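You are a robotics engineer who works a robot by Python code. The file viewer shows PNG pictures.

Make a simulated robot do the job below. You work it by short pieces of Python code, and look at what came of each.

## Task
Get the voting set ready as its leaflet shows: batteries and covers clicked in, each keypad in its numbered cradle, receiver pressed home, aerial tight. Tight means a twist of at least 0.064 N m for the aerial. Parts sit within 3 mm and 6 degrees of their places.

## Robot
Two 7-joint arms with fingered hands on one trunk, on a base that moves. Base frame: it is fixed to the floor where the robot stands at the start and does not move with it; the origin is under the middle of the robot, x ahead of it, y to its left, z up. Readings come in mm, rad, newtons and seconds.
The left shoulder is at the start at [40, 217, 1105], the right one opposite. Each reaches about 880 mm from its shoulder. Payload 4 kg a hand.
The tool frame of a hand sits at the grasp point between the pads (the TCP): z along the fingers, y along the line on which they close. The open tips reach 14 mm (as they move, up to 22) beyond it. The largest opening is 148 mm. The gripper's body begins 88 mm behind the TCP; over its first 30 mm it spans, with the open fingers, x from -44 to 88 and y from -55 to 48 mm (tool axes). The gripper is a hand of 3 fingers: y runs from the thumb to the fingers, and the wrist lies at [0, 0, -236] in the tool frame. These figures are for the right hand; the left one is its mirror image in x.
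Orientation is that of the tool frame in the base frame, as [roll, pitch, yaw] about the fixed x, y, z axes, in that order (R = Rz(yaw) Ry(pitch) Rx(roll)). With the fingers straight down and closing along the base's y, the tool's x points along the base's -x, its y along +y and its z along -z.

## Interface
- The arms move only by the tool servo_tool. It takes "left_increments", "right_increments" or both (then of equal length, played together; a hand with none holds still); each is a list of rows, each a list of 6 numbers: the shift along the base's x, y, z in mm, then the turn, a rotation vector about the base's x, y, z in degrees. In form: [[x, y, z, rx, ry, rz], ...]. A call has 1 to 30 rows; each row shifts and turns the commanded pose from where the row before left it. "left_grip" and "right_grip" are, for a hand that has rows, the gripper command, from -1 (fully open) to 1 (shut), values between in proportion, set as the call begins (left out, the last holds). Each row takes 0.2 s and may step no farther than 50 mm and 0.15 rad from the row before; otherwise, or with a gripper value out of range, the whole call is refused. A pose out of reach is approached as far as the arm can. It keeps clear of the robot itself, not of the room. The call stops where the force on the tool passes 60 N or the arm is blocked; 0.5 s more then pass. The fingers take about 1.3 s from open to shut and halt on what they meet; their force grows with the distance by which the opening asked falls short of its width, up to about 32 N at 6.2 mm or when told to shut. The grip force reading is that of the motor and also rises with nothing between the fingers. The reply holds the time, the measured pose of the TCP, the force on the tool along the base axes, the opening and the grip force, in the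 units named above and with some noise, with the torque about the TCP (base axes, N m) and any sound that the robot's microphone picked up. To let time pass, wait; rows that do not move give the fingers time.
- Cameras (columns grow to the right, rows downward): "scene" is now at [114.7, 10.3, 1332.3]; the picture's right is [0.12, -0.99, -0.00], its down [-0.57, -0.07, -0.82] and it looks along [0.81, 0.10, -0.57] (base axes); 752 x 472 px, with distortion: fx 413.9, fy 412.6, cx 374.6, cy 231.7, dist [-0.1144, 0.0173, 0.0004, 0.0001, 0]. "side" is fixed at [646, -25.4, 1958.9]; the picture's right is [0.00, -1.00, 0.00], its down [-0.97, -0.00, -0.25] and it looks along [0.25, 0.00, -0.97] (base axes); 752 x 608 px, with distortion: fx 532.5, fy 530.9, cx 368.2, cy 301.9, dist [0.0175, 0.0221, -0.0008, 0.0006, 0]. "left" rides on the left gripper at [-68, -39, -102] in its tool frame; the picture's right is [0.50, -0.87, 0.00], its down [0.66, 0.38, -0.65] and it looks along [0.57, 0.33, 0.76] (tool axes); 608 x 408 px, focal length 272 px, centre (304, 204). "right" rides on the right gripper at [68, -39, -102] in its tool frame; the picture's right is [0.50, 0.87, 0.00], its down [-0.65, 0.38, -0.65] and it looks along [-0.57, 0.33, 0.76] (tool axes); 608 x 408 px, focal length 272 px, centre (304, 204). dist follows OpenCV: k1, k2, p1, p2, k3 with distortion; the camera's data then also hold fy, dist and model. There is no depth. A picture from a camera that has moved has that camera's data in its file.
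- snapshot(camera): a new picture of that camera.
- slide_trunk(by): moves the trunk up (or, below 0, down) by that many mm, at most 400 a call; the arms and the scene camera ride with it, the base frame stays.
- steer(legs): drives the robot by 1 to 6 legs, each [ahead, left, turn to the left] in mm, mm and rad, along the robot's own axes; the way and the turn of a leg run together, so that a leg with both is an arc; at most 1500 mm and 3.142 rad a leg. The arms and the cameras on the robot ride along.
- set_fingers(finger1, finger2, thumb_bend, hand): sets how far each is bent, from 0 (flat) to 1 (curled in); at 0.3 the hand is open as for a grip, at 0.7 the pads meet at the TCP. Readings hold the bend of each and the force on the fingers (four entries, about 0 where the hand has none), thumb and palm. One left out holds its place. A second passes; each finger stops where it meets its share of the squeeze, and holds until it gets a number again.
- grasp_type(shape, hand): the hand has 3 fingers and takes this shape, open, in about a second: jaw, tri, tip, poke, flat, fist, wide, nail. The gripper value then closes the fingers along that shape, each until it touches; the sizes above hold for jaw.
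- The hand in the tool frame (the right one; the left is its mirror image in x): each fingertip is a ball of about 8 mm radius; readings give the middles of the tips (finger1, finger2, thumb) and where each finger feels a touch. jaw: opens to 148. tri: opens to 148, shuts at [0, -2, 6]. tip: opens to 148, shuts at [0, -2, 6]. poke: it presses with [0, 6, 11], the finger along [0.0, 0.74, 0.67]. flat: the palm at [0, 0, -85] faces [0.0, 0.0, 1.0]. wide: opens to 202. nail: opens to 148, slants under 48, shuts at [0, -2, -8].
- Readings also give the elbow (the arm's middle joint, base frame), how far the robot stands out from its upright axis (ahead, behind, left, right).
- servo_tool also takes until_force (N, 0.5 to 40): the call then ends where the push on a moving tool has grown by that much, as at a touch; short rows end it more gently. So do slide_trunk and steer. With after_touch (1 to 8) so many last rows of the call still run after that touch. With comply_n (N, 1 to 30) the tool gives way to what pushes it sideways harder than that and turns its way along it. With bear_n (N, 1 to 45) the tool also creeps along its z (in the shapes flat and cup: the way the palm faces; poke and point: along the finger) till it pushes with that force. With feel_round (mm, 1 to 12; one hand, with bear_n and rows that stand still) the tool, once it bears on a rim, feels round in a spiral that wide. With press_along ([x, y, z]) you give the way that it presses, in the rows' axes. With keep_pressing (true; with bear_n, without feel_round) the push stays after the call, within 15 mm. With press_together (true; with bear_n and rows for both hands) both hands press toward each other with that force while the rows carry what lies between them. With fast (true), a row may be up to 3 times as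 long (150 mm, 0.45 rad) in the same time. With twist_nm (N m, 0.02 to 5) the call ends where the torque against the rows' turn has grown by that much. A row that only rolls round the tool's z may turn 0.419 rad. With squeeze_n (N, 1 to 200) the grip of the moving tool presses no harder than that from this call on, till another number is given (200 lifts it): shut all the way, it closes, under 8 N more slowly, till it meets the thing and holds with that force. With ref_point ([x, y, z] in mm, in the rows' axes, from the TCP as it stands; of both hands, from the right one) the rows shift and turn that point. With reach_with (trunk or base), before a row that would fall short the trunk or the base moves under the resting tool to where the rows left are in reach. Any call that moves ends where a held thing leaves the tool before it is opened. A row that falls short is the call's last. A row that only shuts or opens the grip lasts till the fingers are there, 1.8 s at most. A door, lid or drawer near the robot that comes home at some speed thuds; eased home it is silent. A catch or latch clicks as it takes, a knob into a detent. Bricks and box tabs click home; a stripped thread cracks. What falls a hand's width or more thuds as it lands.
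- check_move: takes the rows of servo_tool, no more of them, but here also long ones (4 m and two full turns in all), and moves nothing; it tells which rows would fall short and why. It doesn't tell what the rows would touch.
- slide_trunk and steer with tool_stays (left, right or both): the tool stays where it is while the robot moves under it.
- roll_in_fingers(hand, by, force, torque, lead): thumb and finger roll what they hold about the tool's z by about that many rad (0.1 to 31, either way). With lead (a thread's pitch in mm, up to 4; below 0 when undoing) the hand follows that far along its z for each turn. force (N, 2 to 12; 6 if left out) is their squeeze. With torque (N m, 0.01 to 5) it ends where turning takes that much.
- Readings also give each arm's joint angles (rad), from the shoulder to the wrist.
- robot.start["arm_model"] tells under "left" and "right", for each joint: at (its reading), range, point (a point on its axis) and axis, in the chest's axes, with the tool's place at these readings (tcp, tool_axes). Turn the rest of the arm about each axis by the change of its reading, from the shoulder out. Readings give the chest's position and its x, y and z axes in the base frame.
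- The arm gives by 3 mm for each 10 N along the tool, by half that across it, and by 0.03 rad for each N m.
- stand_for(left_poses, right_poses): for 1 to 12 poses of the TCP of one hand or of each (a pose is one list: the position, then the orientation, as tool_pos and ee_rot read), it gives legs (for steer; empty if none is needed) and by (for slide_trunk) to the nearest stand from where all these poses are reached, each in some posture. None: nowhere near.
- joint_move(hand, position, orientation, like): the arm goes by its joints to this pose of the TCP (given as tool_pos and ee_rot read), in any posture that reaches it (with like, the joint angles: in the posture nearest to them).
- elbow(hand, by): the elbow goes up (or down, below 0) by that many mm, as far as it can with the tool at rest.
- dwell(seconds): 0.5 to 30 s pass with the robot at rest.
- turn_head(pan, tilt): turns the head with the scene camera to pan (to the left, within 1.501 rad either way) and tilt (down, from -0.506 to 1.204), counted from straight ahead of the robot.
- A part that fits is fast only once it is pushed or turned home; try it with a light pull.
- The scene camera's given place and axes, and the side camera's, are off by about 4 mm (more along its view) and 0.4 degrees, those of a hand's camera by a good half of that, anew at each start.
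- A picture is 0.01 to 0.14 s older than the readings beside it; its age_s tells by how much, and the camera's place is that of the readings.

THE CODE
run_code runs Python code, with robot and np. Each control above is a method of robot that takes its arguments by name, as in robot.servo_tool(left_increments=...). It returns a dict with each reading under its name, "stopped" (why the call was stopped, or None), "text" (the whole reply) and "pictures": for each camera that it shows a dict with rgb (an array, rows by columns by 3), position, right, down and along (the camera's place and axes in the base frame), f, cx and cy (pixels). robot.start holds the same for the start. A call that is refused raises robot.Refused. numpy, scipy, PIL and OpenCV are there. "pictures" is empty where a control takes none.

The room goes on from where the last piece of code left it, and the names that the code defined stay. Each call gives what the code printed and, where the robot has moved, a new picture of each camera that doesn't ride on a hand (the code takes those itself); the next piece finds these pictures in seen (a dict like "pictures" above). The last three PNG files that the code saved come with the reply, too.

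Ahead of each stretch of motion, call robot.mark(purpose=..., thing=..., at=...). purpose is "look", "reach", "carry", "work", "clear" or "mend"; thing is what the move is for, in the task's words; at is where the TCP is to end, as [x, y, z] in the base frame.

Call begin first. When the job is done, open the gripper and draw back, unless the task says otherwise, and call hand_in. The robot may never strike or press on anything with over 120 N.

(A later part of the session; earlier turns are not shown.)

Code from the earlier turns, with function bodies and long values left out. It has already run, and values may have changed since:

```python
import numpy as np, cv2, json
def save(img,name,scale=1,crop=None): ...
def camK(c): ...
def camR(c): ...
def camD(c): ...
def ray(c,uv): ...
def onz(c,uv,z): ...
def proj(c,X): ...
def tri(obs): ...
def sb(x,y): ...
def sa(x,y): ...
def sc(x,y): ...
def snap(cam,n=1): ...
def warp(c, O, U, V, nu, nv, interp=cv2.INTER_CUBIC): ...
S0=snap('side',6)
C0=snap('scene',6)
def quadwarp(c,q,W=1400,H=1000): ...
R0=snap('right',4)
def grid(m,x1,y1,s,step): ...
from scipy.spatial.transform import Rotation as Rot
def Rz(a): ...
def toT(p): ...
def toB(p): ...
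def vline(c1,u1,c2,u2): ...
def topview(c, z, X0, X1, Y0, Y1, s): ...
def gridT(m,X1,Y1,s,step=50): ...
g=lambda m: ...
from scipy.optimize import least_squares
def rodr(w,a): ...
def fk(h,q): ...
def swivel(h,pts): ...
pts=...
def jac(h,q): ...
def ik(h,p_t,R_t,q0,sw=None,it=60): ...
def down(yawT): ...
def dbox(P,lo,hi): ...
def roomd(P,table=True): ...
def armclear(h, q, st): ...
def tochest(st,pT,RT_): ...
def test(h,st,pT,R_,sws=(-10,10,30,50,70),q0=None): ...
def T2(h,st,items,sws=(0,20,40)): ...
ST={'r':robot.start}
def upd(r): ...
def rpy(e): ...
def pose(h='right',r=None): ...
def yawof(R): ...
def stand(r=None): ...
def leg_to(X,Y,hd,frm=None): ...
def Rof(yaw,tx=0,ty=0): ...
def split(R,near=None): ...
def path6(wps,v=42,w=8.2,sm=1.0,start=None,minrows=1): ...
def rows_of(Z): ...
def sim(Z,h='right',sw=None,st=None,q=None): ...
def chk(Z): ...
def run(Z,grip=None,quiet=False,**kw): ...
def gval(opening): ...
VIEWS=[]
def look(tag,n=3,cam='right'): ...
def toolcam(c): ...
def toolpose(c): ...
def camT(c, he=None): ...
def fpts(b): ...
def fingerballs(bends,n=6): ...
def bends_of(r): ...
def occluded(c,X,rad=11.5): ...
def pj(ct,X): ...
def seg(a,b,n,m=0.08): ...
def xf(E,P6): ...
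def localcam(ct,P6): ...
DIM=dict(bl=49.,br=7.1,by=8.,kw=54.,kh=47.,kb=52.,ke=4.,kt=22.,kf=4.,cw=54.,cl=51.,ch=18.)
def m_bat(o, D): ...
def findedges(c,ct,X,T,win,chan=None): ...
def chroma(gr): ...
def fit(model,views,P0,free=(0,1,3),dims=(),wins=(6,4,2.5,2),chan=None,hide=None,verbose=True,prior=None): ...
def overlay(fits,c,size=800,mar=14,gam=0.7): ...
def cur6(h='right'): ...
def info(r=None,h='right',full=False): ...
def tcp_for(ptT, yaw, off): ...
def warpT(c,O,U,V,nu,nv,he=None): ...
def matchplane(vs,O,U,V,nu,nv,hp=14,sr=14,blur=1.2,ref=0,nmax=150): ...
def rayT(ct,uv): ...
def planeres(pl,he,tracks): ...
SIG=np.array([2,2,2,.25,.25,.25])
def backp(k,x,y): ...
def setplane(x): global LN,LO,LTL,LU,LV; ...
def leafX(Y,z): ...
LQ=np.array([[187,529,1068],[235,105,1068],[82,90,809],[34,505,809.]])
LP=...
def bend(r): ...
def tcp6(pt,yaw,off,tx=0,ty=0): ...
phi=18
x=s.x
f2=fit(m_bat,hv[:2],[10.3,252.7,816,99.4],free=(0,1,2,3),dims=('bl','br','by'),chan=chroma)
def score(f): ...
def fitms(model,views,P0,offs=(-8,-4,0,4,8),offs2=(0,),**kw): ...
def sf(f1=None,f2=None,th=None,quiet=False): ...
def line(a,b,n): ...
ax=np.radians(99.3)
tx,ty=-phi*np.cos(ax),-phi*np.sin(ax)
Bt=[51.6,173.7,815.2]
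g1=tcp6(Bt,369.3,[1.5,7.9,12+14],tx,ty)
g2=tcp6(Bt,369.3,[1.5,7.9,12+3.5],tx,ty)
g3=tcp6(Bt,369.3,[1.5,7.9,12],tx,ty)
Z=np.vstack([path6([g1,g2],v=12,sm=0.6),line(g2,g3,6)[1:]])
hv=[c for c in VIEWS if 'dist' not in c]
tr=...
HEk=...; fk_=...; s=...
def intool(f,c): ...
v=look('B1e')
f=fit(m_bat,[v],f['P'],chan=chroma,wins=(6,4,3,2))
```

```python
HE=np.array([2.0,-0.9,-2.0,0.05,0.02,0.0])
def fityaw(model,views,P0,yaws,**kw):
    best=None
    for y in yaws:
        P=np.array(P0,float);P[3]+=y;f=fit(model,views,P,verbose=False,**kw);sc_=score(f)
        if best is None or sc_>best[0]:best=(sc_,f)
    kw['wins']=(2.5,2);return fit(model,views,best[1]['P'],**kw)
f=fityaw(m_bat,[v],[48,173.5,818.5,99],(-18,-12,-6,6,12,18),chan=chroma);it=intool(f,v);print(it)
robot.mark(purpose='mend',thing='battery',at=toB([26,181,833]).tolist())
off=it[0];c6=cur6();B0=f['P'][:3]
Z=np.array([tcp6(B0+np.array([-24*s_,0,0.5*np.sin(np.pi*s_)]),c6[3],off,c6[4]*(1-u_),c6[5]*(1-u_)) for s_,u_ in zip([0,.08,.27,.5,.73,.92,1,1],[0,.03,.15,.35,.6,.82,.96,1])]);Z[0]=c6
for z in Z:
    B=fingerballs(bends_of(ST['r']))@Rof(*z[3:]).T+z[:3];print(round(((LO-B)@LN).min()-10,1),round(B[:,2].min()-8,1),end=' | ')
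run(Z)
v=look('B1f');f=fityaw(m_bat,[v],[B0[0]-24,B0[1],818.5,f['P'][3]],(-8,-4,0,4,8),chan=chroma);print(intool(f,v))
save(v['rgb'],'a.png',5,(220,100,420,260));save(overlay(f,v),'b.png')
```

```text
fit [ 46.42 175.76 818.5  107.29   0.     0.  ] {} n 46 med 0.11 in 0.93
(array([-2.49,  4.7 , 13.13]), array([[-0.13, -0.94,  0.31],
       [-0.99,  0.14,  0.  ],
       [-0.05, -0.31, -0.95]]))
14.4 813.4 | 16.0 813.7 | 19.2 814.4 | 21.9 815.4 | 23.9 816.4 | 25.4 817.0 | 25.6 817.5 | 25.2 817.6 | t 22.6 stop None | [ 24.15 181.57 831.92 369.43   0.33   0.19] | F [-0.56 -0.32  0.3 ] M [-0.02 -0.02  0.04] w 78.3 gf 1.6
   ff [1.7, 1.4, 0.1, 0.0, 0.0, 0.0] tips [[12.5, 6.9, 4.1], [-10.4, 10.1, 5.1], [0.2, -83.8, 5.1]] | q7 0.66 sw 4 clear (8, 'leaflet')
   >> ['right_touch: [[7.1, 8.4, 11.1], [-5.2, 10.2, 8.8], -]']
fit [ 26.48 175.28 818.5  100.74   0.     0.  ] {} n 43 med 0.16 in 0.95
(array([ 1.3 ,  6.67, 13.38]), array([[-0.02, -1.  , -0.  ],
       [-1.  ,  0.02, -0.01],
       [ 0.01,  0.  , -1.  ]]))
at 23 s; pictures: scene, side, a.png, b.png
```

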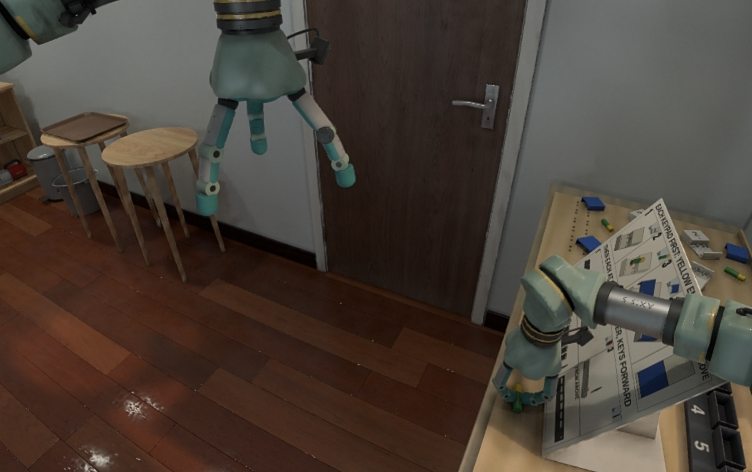

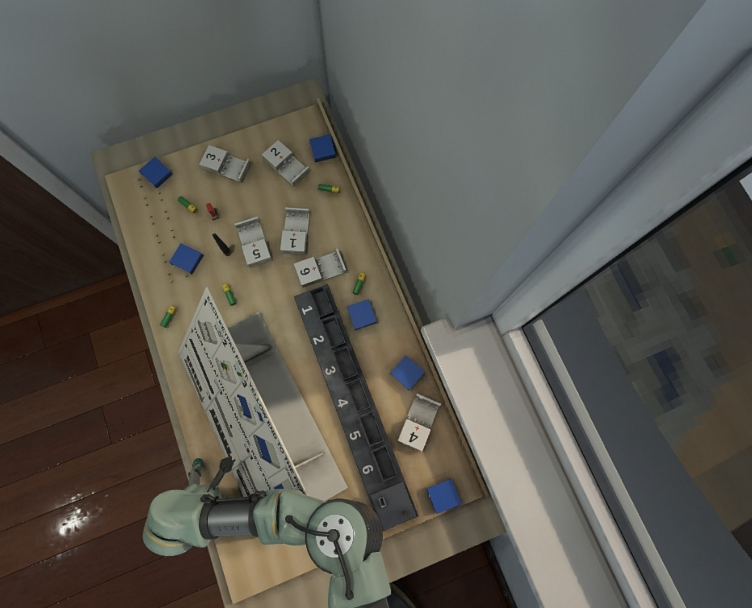

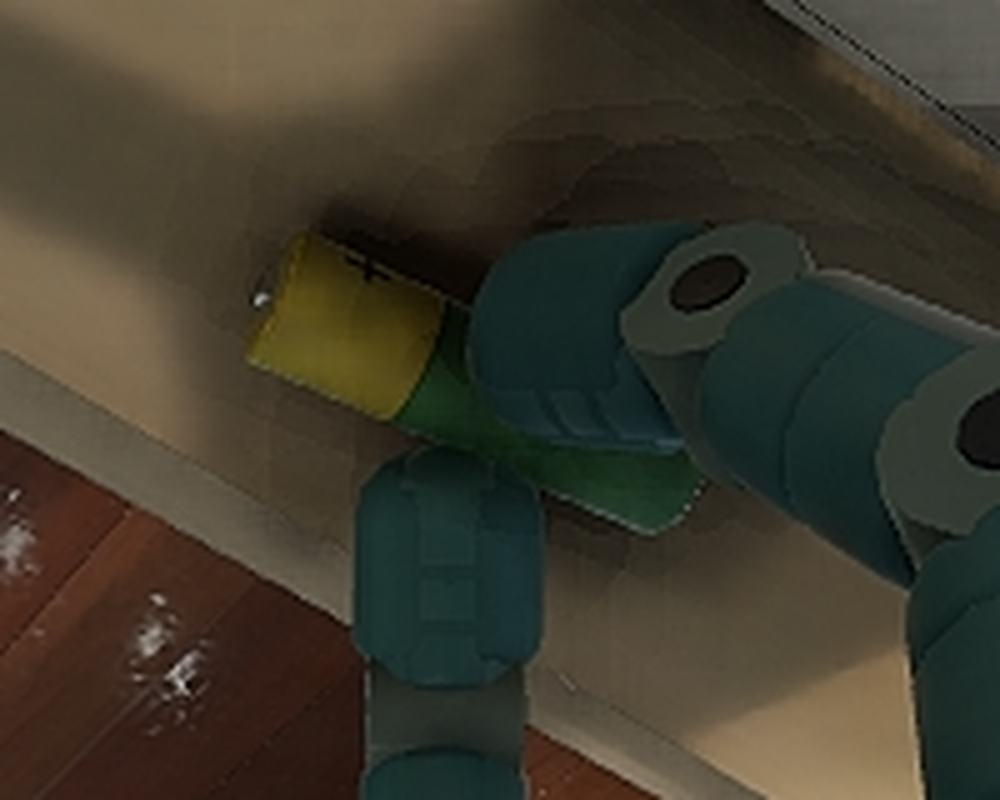

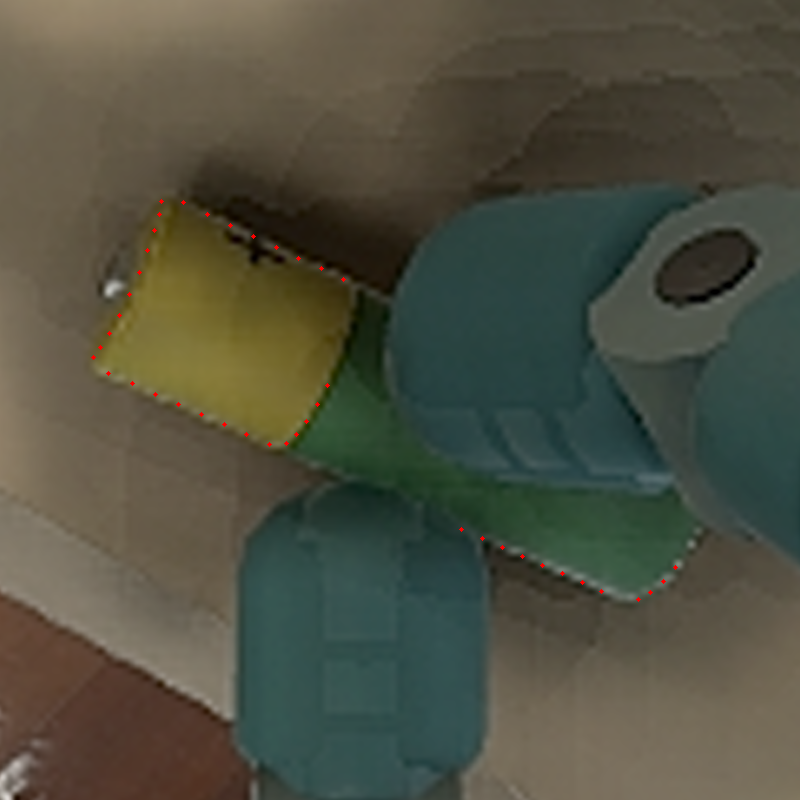

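```python
r=upd(robot.elbow(hand='right',by=50));info()
sf(23,23)
v=look('B1g');f=fityaw(m_bat,[v],f['P'],(-4,0,4),chan=chroma)
g=tcp6([*f['P'][:2],819],f['P'][3]+270,[0,9.5,7.6]);print(g)
run(path6([g],v=5,sm=0.4),squeeze_n=12)
v=look('B1h');f=fit(m_bat,[v],f['P'],chan=chroma);print(intool(f,v)[0])
sf(0,0)
v=look('B1i');f=fityaw(m_bat,[v],f['P'],(-6,-3,0,3,6),chan=chroma);print(intool(f,v))
save(v['rgb'],'a.png',5,(220,100,420,260));save(overlay(f,v),'b.png')
```

```text
t 23.9 stop None | [ 23.69 181.63 832.12 369.4    0.38   0.24] | F [0.74 0.25 0.4 ] M [-0.01  0.    0.  ] w 78.3 gf 1.8
   ff [1.8, 1.7, 0.0, 0.0, 0.0, 0.0] tips [[12.5, 6.9, 4.1], [-10.4, 10.1, 5.1], [0.2, -83.8, 5.1]] | q7 0.77 sw 20 clear (31, 'leaflet')
   >> ['right_touch: [[8.1, 10.7, 11.1], [-4.3, 10.9, 8.8], -]']
t 24.9 stop None | [ 24.61 181.72 831.86 369.4    0.37   0.17] | F [ 0.18  0.47 -0.6 ] M [ 0.03 -0.01  0.01] w 85.4 gf 0.1
   ff [0.0, 0.0, 0.0, 0.0, 0.0, 0.0] tips [[22.2, 13.0, 6.0], [-20.4, 12.7, 5.8], [0.2, -83.8, 5.1]] | q7 0.77 sw 20 clear (32, 'leaflet')
   >> ['right_mean force: [-0.34, -0.09, -0.06]']
fit [ 30.   175.85 818.5  101.14   0.     0.  ] {} n 63 med 0.14 in 0.94
[ 28.17 185.17 826.6  371.14   0.     0.  ]
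t 25.9 stop None | [ 27.87 185.12 826.82 370.94  -0.14  -0.01] | F [ 0.04 -0.45 -0.3 ] M [0.   0.   0.03] w 88.1 gf 0.0
   ff [0.0, 0.7, 0.0, 0.1, 0.1, 0.0] tips [[21.5, 11.7, 6.2], [-20.4, 12.7, 5.8], [0.1, -88.3, 4.5]] | q7 0.71 sw 20 clear (25, 'leaflet')
   >> ['right_touch: [-, [-22.4, 9.4, 14.6], -]']
fit [ 29.4  175.58 818.5  101.16   0.     0.  ] {} n 72 med 0.16 in 0.88
[-0.31  9.63  8.34]
t 26.8 stop None | [ 28.73 185.36 826.95 370.9   -0.14  -0.17] | F [ 1.45 -0.14  2.7 ] M [-0.04 -0.05  0.04] w 83.3 gf 0.9
   ff [1.6, 0.4, 0.1, 0.0, 0.0, 0.1] tips [[15.7, 9.1, 6.2], [-17.9, 9.8, 5.7], [0.1, -88.3, 4.5]] | q7 0.71 sw 20 clear (26, 'leaflet')
   >> ['right_mean force: [-0.06, -1.06, 2.5]', 'right_touch: [[15.2, 7.8, 15.4], [-16.2, 7.8, 14.6], -]']
fit [ 28.63 175.55 818.5  101.13   0.     0.  ] {} n 63 med 0.08 in 0.89
(array([-1.97,  9.58,  8.48]), array([[-0., -1.,  0.],
       [-1.,  0.,  0.],
       [-0., -0., -1.]]))
at 27 s; pictures: scene, side, a.png, b.png
```

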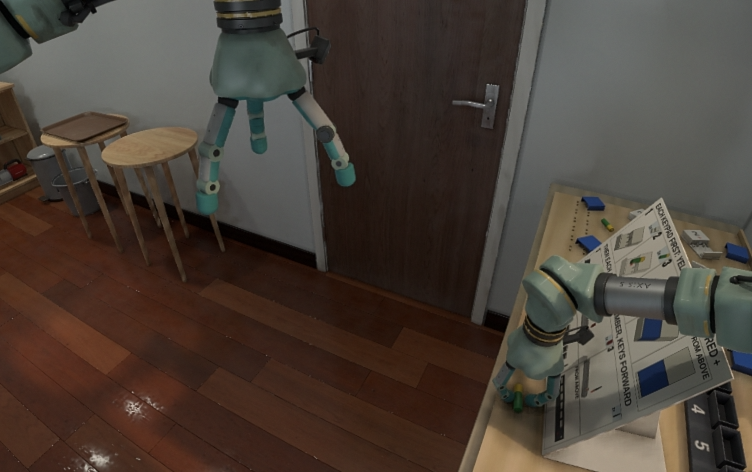

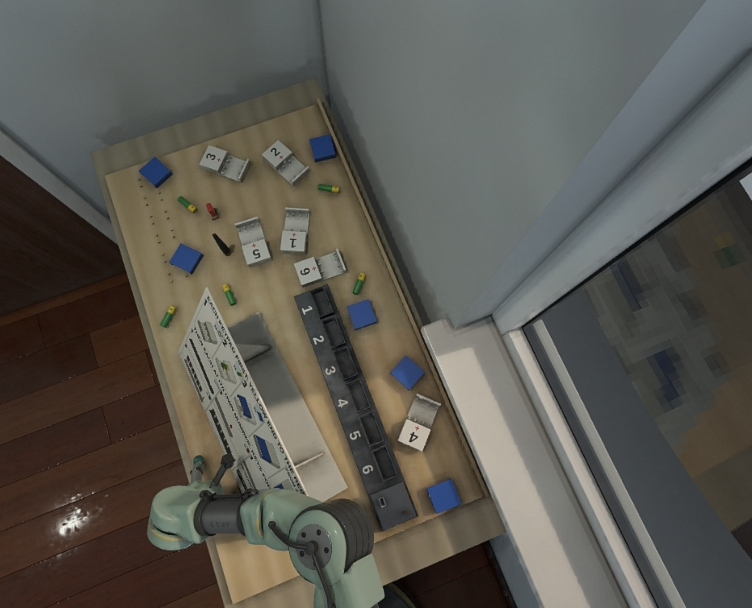

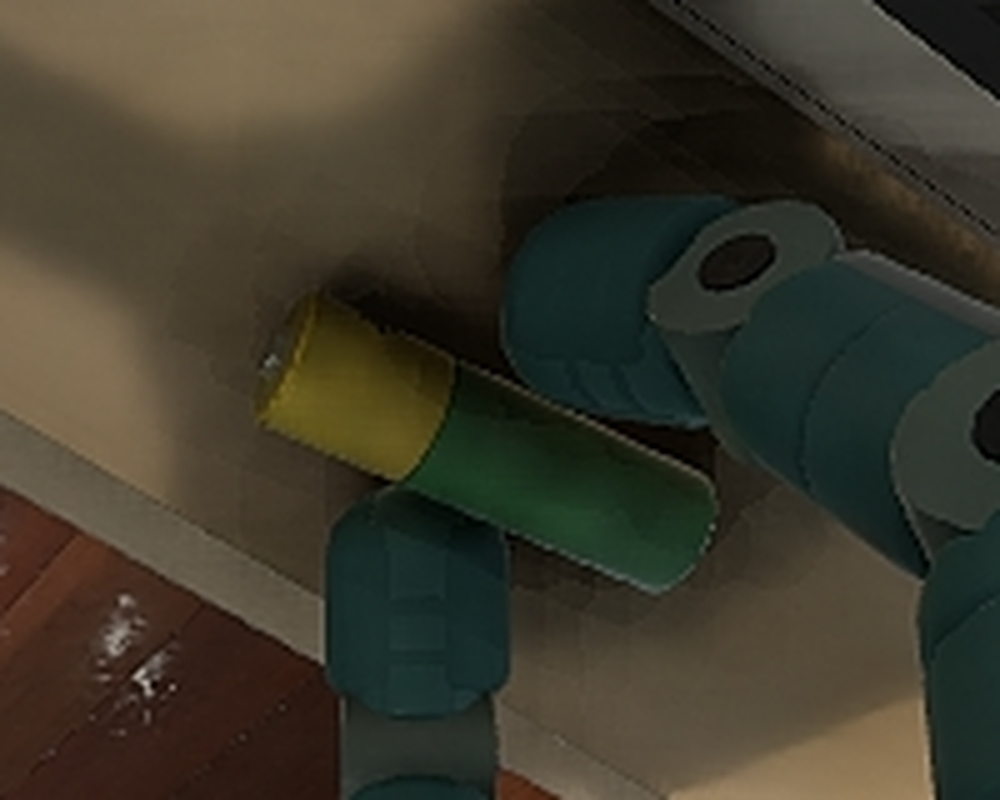

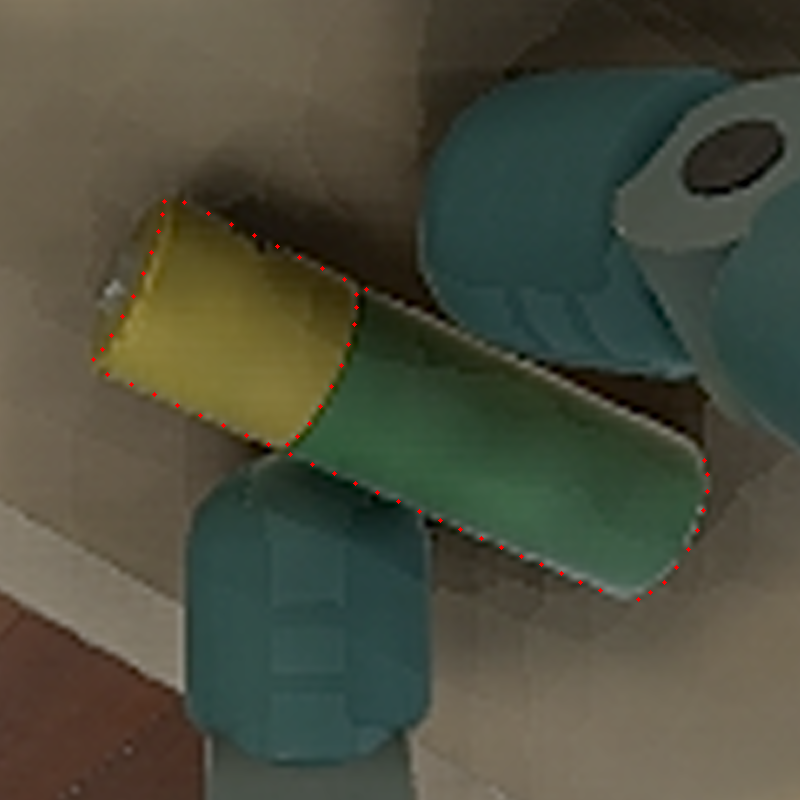

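```python
g=cur6();g[2]+=1.6;g[0]-=0.8
run(np.array([cur6(),g,g,g]))
v=look('B1j');f=fityaw(m_bat,[v],[*f['P'][:2],819,f['P'][3]],(-6,-3,0,3,6),chan=chroma);print(intool(f,v))
save(v['rgb'],'a.png',5,(220,100,420,260))
```

```text
t 27.7 stop stopped in row 3 (right hand): the held thing left the tool; the commanded pose is now the measured one | [ 28.68 185.14 828.53 371.04  -0.13  -0.09] | F [-0.07 -0.19 -0.2 ] M [-0.01  0.03  0.01] w 80.7 gf 0.3
   ff [0.4, 0.4, 0.0, 0.0, 0.0, 0.0] tips [[13.1, 7.3, 6.3], [-15.9, 9.9, 7.2], [0.1, -88.3, 4.5]] | q7 0.71 sw 20 clear (27, 'leaflet')
   >> ['right_mean force: [-0.67, 0.09, -0.11]', 'right_touch: [[5.6, 6.5, 8.2], [-9.3, 8.2, 8.2], -]', 'stopped in row 3 (right hand): the held thing left the tool; the commanded pose is now the measured one']
fit [ 30.   175.73 819.   101.54   0.     0.  ] {} n 51 med 0.11 in 0.82
(array([-0.51,  9.46,  9.55]), array([[-0.01, -1.  ,  0.  ],
       [-1.  ,  0.01,  0.  ],
       [-0.  , -0.  , -1.  ]]))
at 28 s; pictures: scene, side, a.png
```

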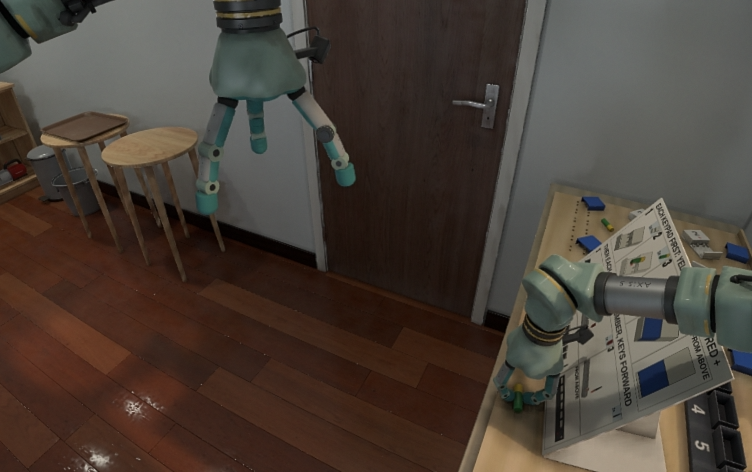

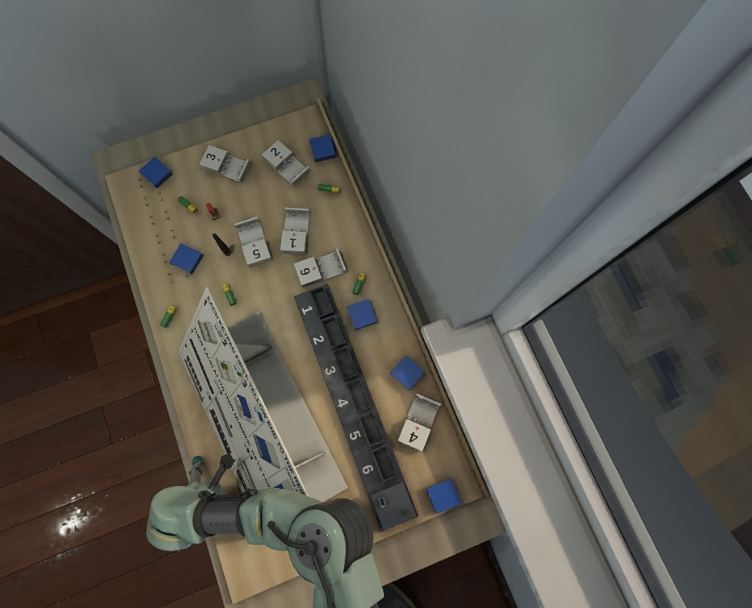

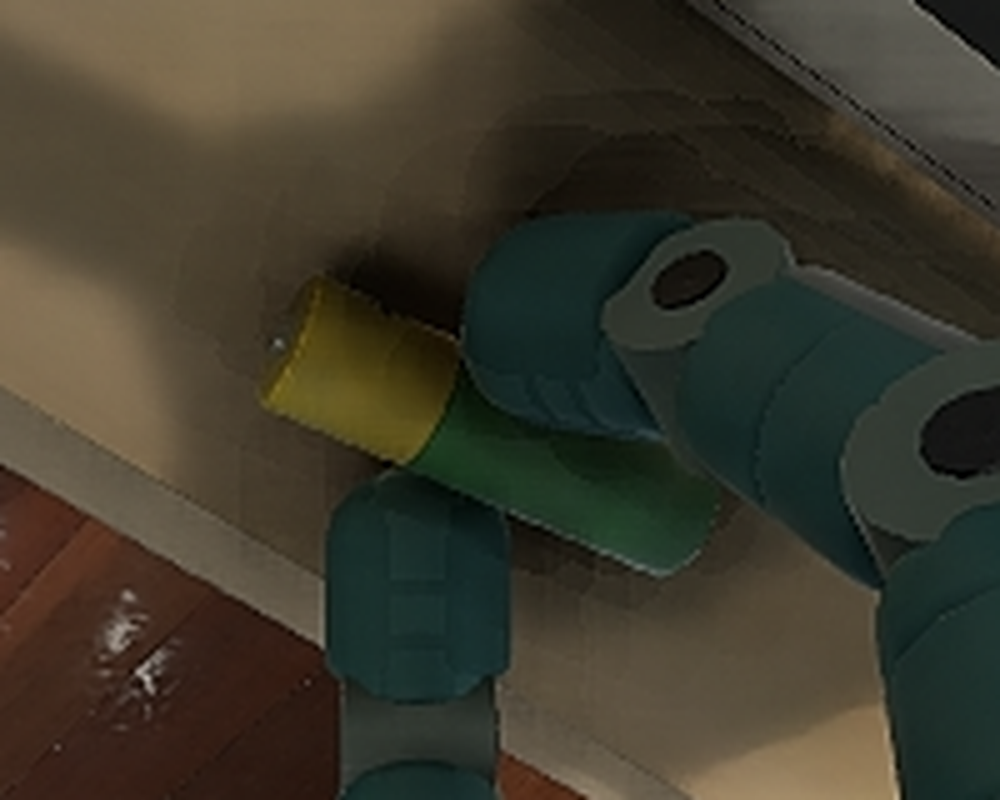

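```python
r=upd(robot.set_fingers(hand='right',finger1=0.85,finger2=0.85));info();print(r['right_bend'])
v=look('B1k');f=fityaw(m_bat,[v],[*f['P'][:2],819,f['P'][3]],(-6,-3,0,3,6),chan=chroma);print(intool(f,v))
save(v['rgb'],'a.png',5,(220,100,420,260))
```

```text
t 28.6 stop None | [ 28.83 185.32 828.52 371.02  -0.13  -0.1 ] | F [ 0.41 -0.05  0.1 ] M [0.   0.01 0.01] w 77.6 gf 3.7
   ff [3.7, 3.5, 0.0, 0.1, 0.0, 0.1] tips [[10.3, 3.9, 5.6], [-15.3, 6.9, 5.8], [0.1, -88.3, 4.5]] | q7 0.71 sw 20 clear (27, 'leaflet')
   >> ['right_mean force: [-0.03, -0.05, -0.27]', 'right_touch: [[5.2, 3.7, 6.8], [-9.2, 5.6, 7.3], -]']
[0.69, 0.66, 0.3]
fit [ 29.39 178.37 819.   107.71   0.     0.  ] {} n 46 med 0.15 in 0.89
(array([-0.79,  6.9 ,  9.54]), array([[-0.12, -0.99,  0.  ],
       [-0.99,  0.12,  0.  ],
       [-0.  , -0.  , -1.  ]]))
at 29 s; pictures: scene, side, a.png
```

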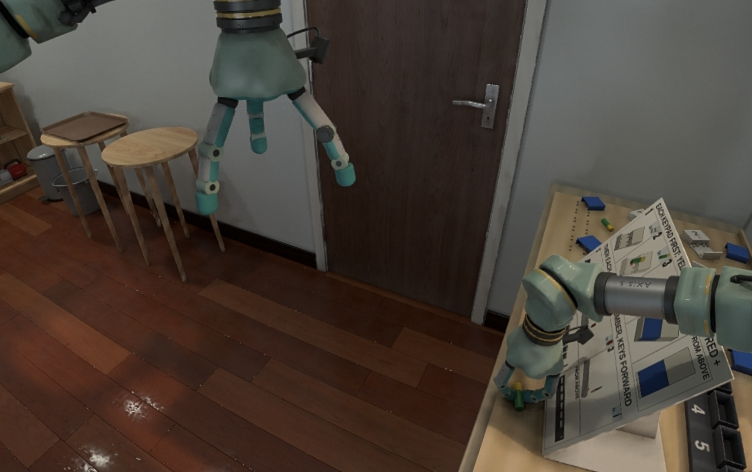

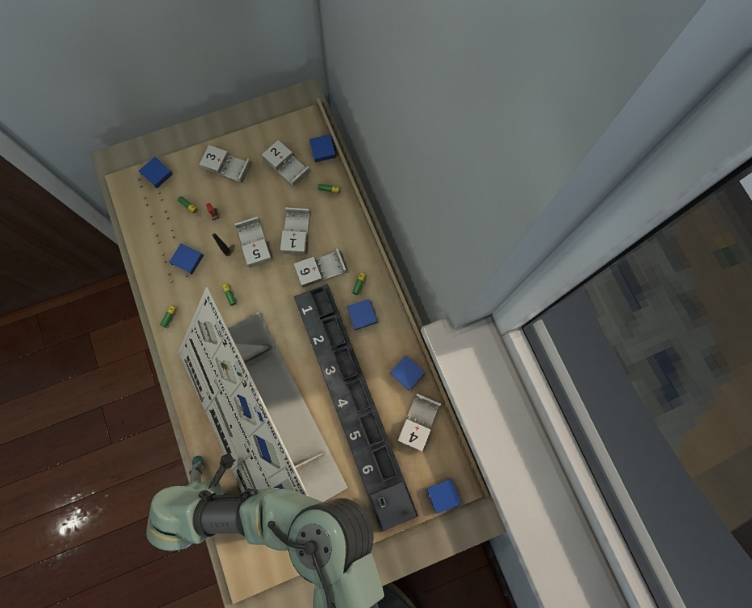

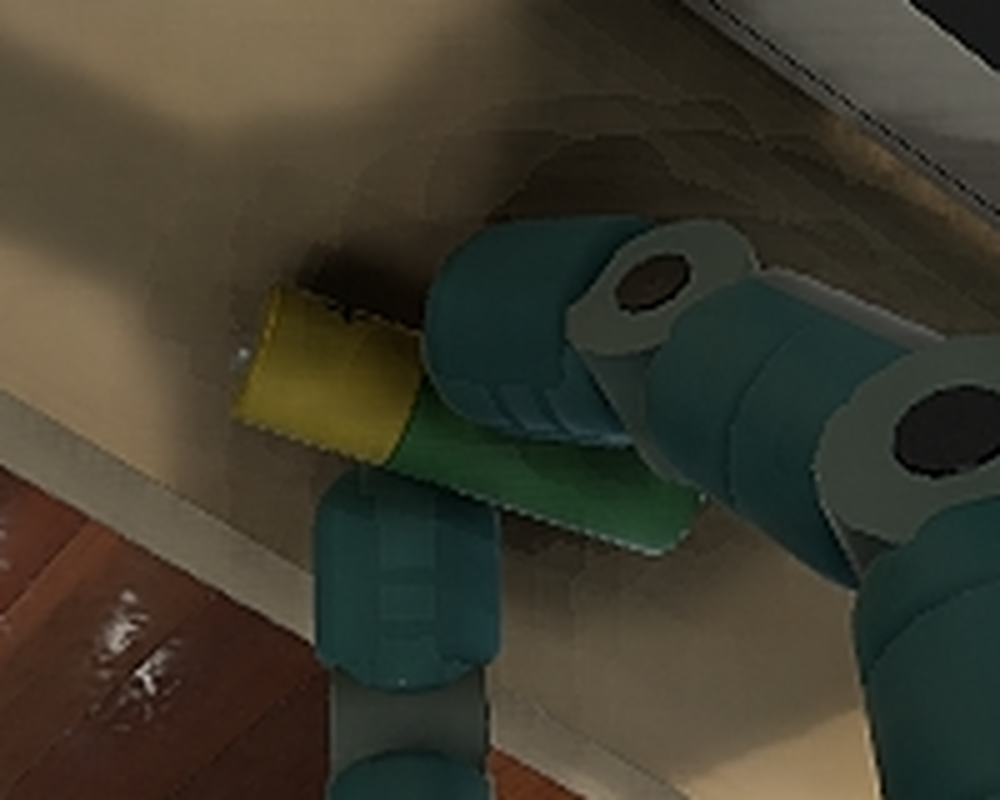

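```python
Z0=812.0
def selfvis(E,o,boxes,eps=0.15):
    X=E[:,:3];D=o-X;vis=np.ones(len(X),bool)
    for lo,hi in boxes:
        lo=np.array(lo)+eps;hi=np.array(hi)-eps
        with np.errstate(divide='ignore',invalid='ignore'):t1=(lo-X)/D;t2=(hi-X)/D
        tn=np.nanmax(np.minimum(t1,t2),1);tf=np.nanmin(np.maximum(t1,t2),1);vis&=~((tf>tn)&(tf>0)&(tn<1))
    return vis
def kp_edges(D):
    w=D['kw']/2;b=D['kb']/2;h=b+D['kh'];e=-b-D['ke'];t=D['kt'];f_=D['kf'];E=[]
    E+=[seg([b,-w,t],[b,w,t],20),seg([h,-w,t],[h,w,t],20),seg([e,-w,t],[e,w,t],20),seg([-b,-w,t],[-b,w,t],12)]
    for s_ in(-1,1):
        y=s_*w;E+=[seg([b,y,t],[h,y,t],18),seg([-b,y,f_],[b,y,f_],12,.15),seg([h,y,2],[h,y,t],5,.15),seg([b,y,f_],[b,y,t],5,.15),seg([e,y,2],[e,y,t],5,.15),seg([-b,y,f_],[-b,y,t],4,.2)]
    return np.vstack(E),[([b,-w,0],[h,w,t]),([e,-w,0],[-b,w,t]),([e,-w,0],[h,w,f_])]
DIM0=dict(DIM)
def m_kp(o,D):
    E0,B0=kp_edges(DIM0);return kp_edges(D)[0][selfvis(E0,o,B0)]
def cv_edges(D):
    w=D['cw']/2;l=D['cl']/2;h=D['ch'];E=[]
    for s_ in(-1,1):
        E+=[seg([-l,s_*w,h],[l,s_*w,h],18),seg([s_*l,-w,h],[s_*l,w,h],18),seg([-l,s_*w,0],[l,s_*w,0],12)]
        for u_ in(-1,1):E.append(seg([u_*l,s_*w,0],[u_*l,s_*w,h],6,.15))
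    return np.vstack(E),[([-l,-w,h-2],[l,w,h]),([-l,-w,0],[l,-w+2.5,h]),([-l,w-2.5,0],[l,w,h])]
def m_cv(o,D):
    E0,B0=cv_edges(DIM0);return cv_edges(D)[0][selfvis(E0,o,B0)]
R0['read']=robot.start;R0['tag']='R0'
fk4=fitms(m_kp,[R0],[483,198,Z0,227],offs=(-6,-3,0,3,6),offs2=(-6,-3,0,3,6),wins=(3,2.5,2))
fc1=fitms(m_cv,[R0],[456,30,Z0,90],offs=(-6,-3,0,3,6),offs2=(-6,-3,0,3,6),wins=(3,2.5,2),chan=chroma)
robot.mark(purpose='carry',thing='battery',at=toB([476,193,835]).tolist())
g=cur6();g[2]+=30
run(path6([g],v=12,sm=0.6))
v=look('B1l');fb=fit(m_bat,[v],[*f['P'][:2],849.5,f['P'][3]],free=(0,1,2,3,5),chan=chroma);print(intool(fb,v))
save(np.hstack([overlay(fk4,R0,600),overlay(fc1,R0,600),overlay(fb,v,600)]),'a.png')
```

```text
fit [474.42 194.79 812.   225.76   0.     0.  ] {} n 159 med 0.13 in 0.94
fit [450.89  27.41 812.    89.74   0.     0.  ] {} n 102 med 0.18 in 0.91
t 29.9 stop None | [ 28.46 185.63 858.44 370.93  -0.15   0.01] | F [ 0.54  0.54 -0.8 ] M [-0.01 -0.04  0.04] w 77.6 gf 3.8
   ff [3.7, 3.6, 0.0, 0.1, 0.1, 0.0] tips [[10.3, 3.9, 5.6], [-15.3, 6.9, 5.8], [0.1, -88.3, 4.5]] | q7 0.70 sw 20 clear (42, 'leaflet')
   >> ['right_touch: [[5.1, 3.5, 8.1], [-9.5, 5.6, 7.9], -]']
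fit [ 28.63 178.61 848.28 106.01   0.    -1.9 ] {} n 44 med 0.16 in 0.91
(array([-1.16,  6.9 , 10.18]), array([[-0.09, -1.  ,  0.  ],
       [-1.  ,  0.09,  0.04],
       [-0.04,  0.  , -1.  ]]))
at 30 s; pictures: scene, side, a.png
```

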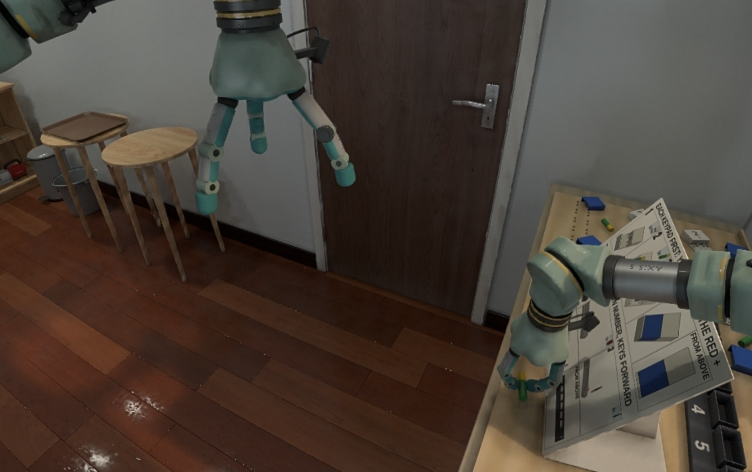

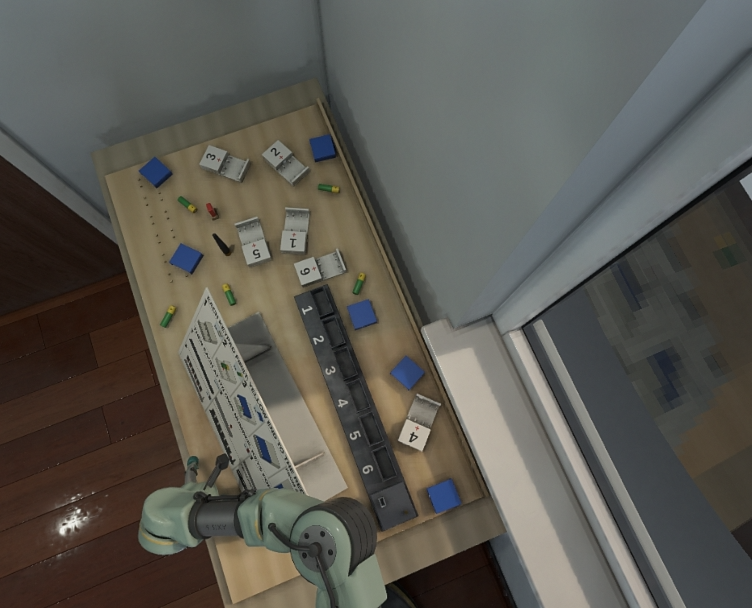

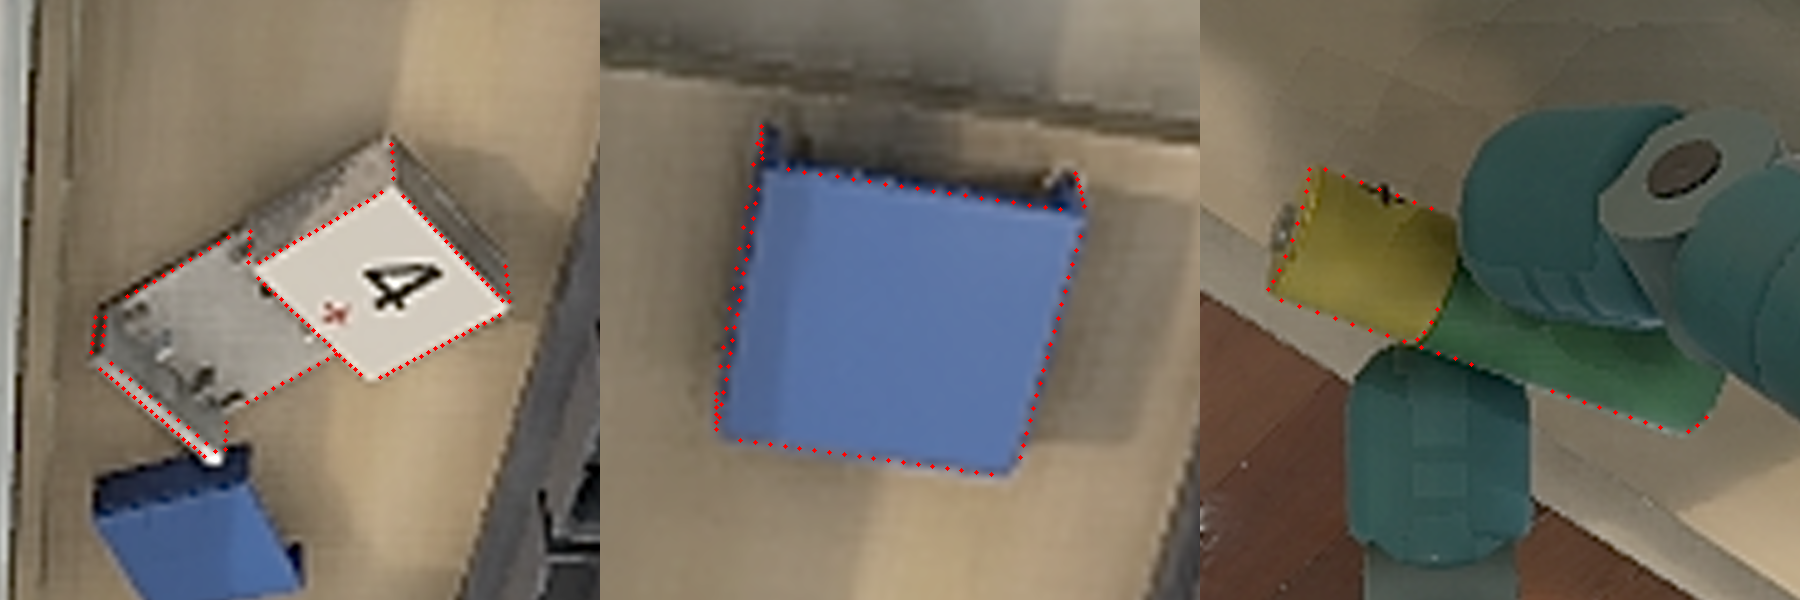

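```python
SE=np.zeros(6);CE=np.zeros(6)
_camT0=camT
def camT(c,he=None):
    if 'dist' not in c:return _camT0(c,he)
    d=_camT0(c);e=(SE if c['rgb'].shape[0]==608 else CE) if he is None else he
    A=camR(d);d['position']=d['position']+e[:3]@A;d['right'],d['down'],d['along']=Rot.from_rotvec(np.radians(e[3:])).as_matrix()@A;return d
def calib(c,known,e0):
    e=e0.copy();items=[]
    for model,P,ch in known:
        P=np.r_[P,np.zeros(6-len(P))]
        f=fitms(model,[c],P,offs=(-8,-4,0,4,8),offs2=(-8,-4,0,4,8),wins=(2.5,2),chan=ch);items.append((model,P,f['obs'][0]))
    def res(e):
        ct=camT(c,e);return np.concatenate([(((pj(ct,xf(mo(o,DIM),P)[0])-m)*n).sum(1))[ok]/0.5/np.sqrt(ok.sum()/6) for mo,P,(o,m,n,ok,w) in items]+[e/[3,3,5,.4,.4,.4]])
    s=least_squares(res,e,loss='soft_l1');print(s.x,s.cost);return s.x
known=[(m_kp,fk4['P'],None),(m_cv,fc1['P'],chroma),(m_bat,[10.7,252.4,819,99.3],chroma)]
SE=calib(S0,known,SE);CE=calib(C0,known,CE)
def triT(obs):
    A=np.zeros((3,3));b=np.zeros(3);L=[]
    for c,uv in obs:
        ct=camT(c);d=ray(ct,uv)[0] if 'dist' in c else rayT(ct,uv);p=ct['position'];M=np.eye(3)-np.outer(d,d);A+=M;b+=M@p;L.append((M,p))
    X=np.linalg.solve(A,b);return X,[round(float(np.linalg.norm(M@(X-p))),1) for M,p in L]
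def onzT(c,uv,z):
    ct=camT(c);d=ray(ct,uv)[0] if 'dist' in c else rayT(ct,uv);return ct['position']+d*(z-ct['position'][2])/d[2]
print('sill',triT([(S0,(421.5,327)),(C0,(486,207)),(R0,(254,292))]))
for k,(a,b) in pts.items():print(k,triT([(S0,a),(C0,b)]))
save(np.hstack([warpT(c,[600,400,870],[0,-1,0],[-.25,0,0],450,500)[0].clip(0,255).astype(np.uint8) for c in(R0,S0,C0)]),'a.png',1.3)
```

```text
fit [480.66 196.31 812.   225.69   0.     0.  ] {} n 160 med 0.13 in 0.94
fit [456.17  30.18 812.    88.94   0.     0.  ] {} n 102 med 0.1 in 0.92
fit [ 15.53 252.82 819.    99.88   0.     0.  ] {} n 78 med 0.1 in 0.82
[-1.48  0.24  0.56  0.17  0.08 -0.27] 11.489399724945994
fit [481.43 202.94 812.   225.1    0.     0.  ] {} n 156 med 0.25 in 0.76
fit [454.72  33.61 812.    89.46   0.     0.  ] {} n 102 med 0.23 in 0.90
fit [ 11.95 261.5  819.    99.03   0.     0.  ] {} n 78 med 0.15 in 0.95
[ 1.76 -0.44  1.18  0.57  0.24  0.02] 8.988236474187396
sill (array([533.26, 354.07, 876.25]), [2.4, 0.3, 2.3])
Traceback (most recent call last):
  File "code29", line 26, in <module>
    for k,(a,b) in pts.items():print(k,triT([(S0,a),(C0,b)]))
                   ^^^^^^^^^
AttributeError: 'numpy.ndarray' object has no attribute 'items'. Did you mean: 'item'?
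at 30 s; pictures: none, as the robot has not moved
```

```python
PTS={'leafTL':(sb(148,30),sc(347,42)),'leafTR':(sb(591,943),sc(680,410)),'stud':(sb(946,930),sc(1086,1005)),'6':(sb(790,757),sc(876,886)),'2':(sb(593,240),sc(690,502)),'boardFL':(sa(62,262),sc(97,192)),'bat':(sa(985,318),sc(788,235))}
for k,(a,b) in PTS.items():print(k,triT([(S0,a),(C0,b)]))
ims=[gridT(warpT(c,[600,400,874],[0,-1,0],[-.25,0,0],450,500)[0].clip(0,255).astype(np.uint8),0,0,1,40) for c in(R0,S0,C0)]
save(np.hstack(ims),'a.png',1.3)
def roomd(P,table=True):
    d={'leaflet':np.linalg.norm(P[:,None]-LP[None],axis=2).min(1),'backwall':dbox(P,[574,325,0],[900,1200,3000]),'window':dbox(P,[680,-2000,0],[900,1200,3000]),
       'sill':dbox(P,[531,-2000,835],[900,357,878]),'farwall':dbox(P,[-2000,1060,0],[900,1200,3000]),'handle':dbox(P,[-400,995,960],[-240,1100,1100])}
    if table:d['table']=dbox(P,[-20,-80,0],[553,1044,812])
    return d
def handclear(Z,bends=None):
    bends=bends_of(ST['r']) if bends is None else bends;best=(1e9,)
    for i,z in enumerate(Z):
        d=roomd(fingerballs(bends)@Rof(*z[3:]).T+z[:3],False);k=min(d,key=lambda k:d[k].min())
        if d[k].min()-10<best[0]:best=(round(d[k].min()-10,1),k,i)
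    print('  fingers clear',best)
off=np.array([-1,6.8,9.5]);dy=95.5
yk=fk4['P'][3]-dy+360
hov=tcp6([*fk4['P'][:2],Z0+11+45],yk,off)
Z=path6([[50,110,1040,390],[180,60,1115,415],[300,70,1110,440],[440,160,1000,475],hov]);sim(Z);handclear(Z);chk(Z)
handclear([tcp6([*fk4['P'][:2],Z0+11],yk,off)])
```

```text
leafTL (array([ 178.11,  531.92, 1055.59]), [3.1, 3.1])
leafTR (array([ 236.23,  107.45, 1078.09]), [0.3, 0.3])
stud (array([368.02,  30.72, 854.3 ]), [0.3, 0.3])
6 (array([326.65, 131.06, 822.87]), [0.1, 0.1])
2 (array([325.5 , 419.  , 822.75]), [0.1, 0.1])
boardFL (array([ -7.37, 979.23, 806.55]), [1.1, 1.1])
bat (array([487.37, 742.31, 815.08]), [0.9, 0.9])
  sim sw=None: rows 23 maxerr 0.0 minclear 40 leaflet @row 0; end q [ 1.92  1.28 -2.48  1.33 -1.65  1.24 -2.33] sw 31 q7 range -2.33..0.68
  fingers clear (np.float64(14.7), 'leaflet', 15)
  check: every row is in reach
right fingertips at the last pose, as now bent (base frame): [[703.0, -121.0, 872.0], [694.0, -146.0, 871.0], [617.0, -88.0, 873.0]]
  fingers clear (np.float64(5.9), 'sill', 0)
at 30 s; pictures: scene, side, a.png
```

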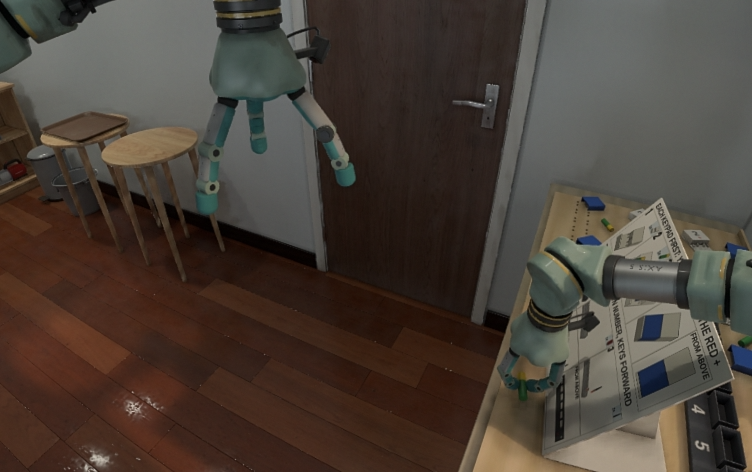

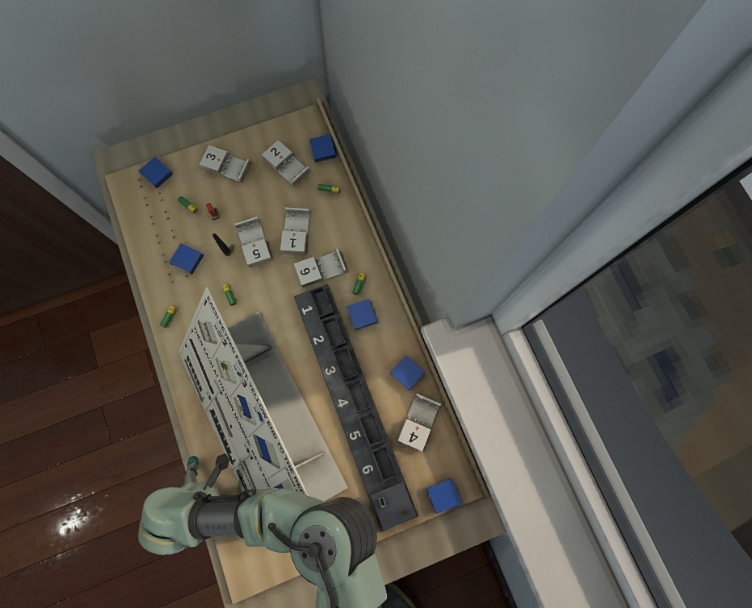

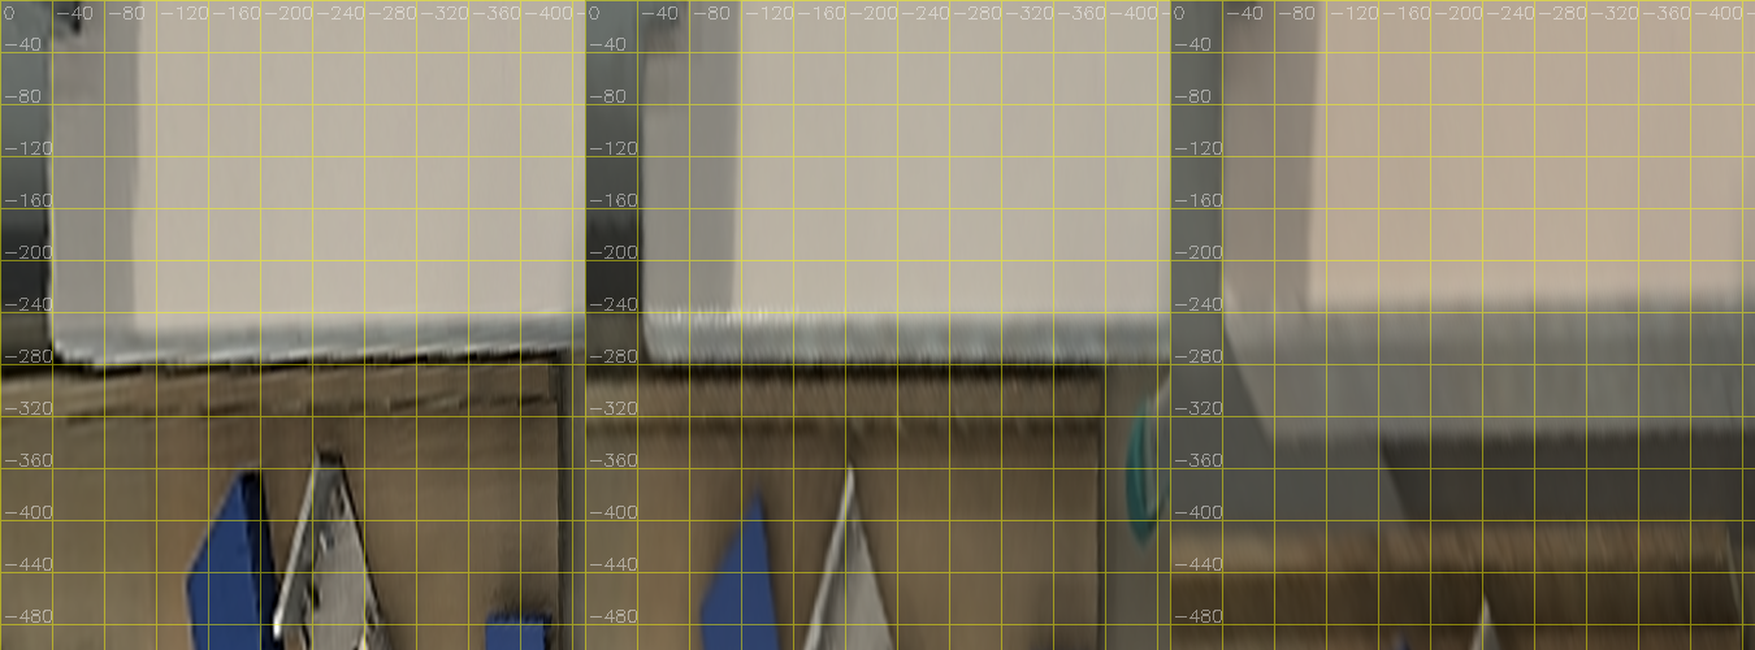

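```python
LQ[:2,2]=1076;LQ[:2,0]+=2
LP=np.array([(LQ[0]*(1-s)+LQ[1]*s)*(1-t)+(LQ[3]*(1-s)+LQ[2]*s)*t for s in np.linspace(0,1,30) for t in np.linspace(0,1,20)])
hov=tcp6([*fk4['P'][:2],Z0+11+42],yk,off)
Z=path6([[45,110,1050,390],[175,55,1130,415],[330,60,1125,440],[455,160,1010,475],hov]);sim(Z);handclear(Z);chk(Z)
run(Z)
v=look('K4a')
def hidebat(fbP):
    def h(c,ct,X):
        R=Rz(np.radians(fbP[3]));B=np.linspace(-19,19,9)[:,None]*R[:,0]+fbP[:3];o=ct['position'];D=X-o;L=np.linalg.norm(D,axis=1);D=D/L[:,None];t=D@(B-o).T
        return ((((B-o)**2).sum(1)[None]-t**2)<9.5**2).any(1)
    return h
def heldP(c,off,Ro):
    p,R=toolpose(c);Rw=R@Ro;e=Rot.from_matrix(Rw).as_euler('xyz',degrees=True);return np.r_[p+R@off,e[2],e[0],e[1]]
o_,Ro=intool(fb,VIEWS[-2])
fb=fit(m_bat,[v],heldP(v,o_,Ro),free=(0,1,2,3,5),chan=chroma);print(intool(fb,v))
fk4=fit(m_kp,[v],fk4['P'],hide=hidebat(fb['P']))
fk4b=fit(m_kp,[v,R0],fk4['P'],free=(0,1,3),dims=('kw','kh','kb','ke','kt','kf'),hide=lambda c,ct,X:hidebat(fb['P'])(c,ct,X)&(c is v))
save(v['rgb'],'a.png',2);save(overlay([fk4b,fb],v,1100),'b.png')
```

```text
sim sw=None: rows 24 maxerr 0.0 minclear 39 leaflet @row 0; end q [ 1.92  1.27 -2.5   1.33 -1.63  1.22 -2.33] sw 32 q7 range -2.33..0.68
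  fingers clear (np.float64(20.5), 'sill', 24)
  check: every row is in reach
right fingertips at the last pose, as now bent (base frame): [[703.0, -121.0, 869.0], [694.0, -146.0, 868.0], [617.0, -88.0, 870.0]]
t 35.1 stop None | [469.47 193.18 874.79 490.03  -0.13   0.29] | F [-0.04  0.45  0.1 ] M [0.   0.   0.02] w 78.0 gf 3.8
   ff [3.2, 3.5, 0.0, 0.0, 0.1, 0.1] tips [[9.7, 3.5, 5.1], [-14.2, 7.5, 6.4], [0.1, -88.3, 4.5]] | q7 -2.34 sw 23 clear (77, 'sill')
   >> ['right_touch: [[4.9, 4.7, 8.0], [-8.6, 6.3, 7.7], -]']
fit [ 474.74  196.79  865.49 -136.52   -0.16   -2.59] {} n 44 med 0.15 in 0.82
(array([-0.65,  6.41,  9.26]), array([[-0.06, -1.  ,  0.  ],
       [-1.  ,  0.06,  0.04],
       [-0.04,  0.  , -1.  ]]))
fit [475.67 195.77 812.   225.36   0.     0.  ] {} n 112 med 0.43 in 0.67
fit [474.99 195.46 812.   225.7    0.     0.  ] {'kw': 53.43, 'kh': 46.73, 'kb': 50.98, 'ke': 4.89, 'kt': 21.52, 'kf': 4.02} n 271 med 0.15 in 0.77
at 35 s; pictures: scene, side, a.png, b.png
```

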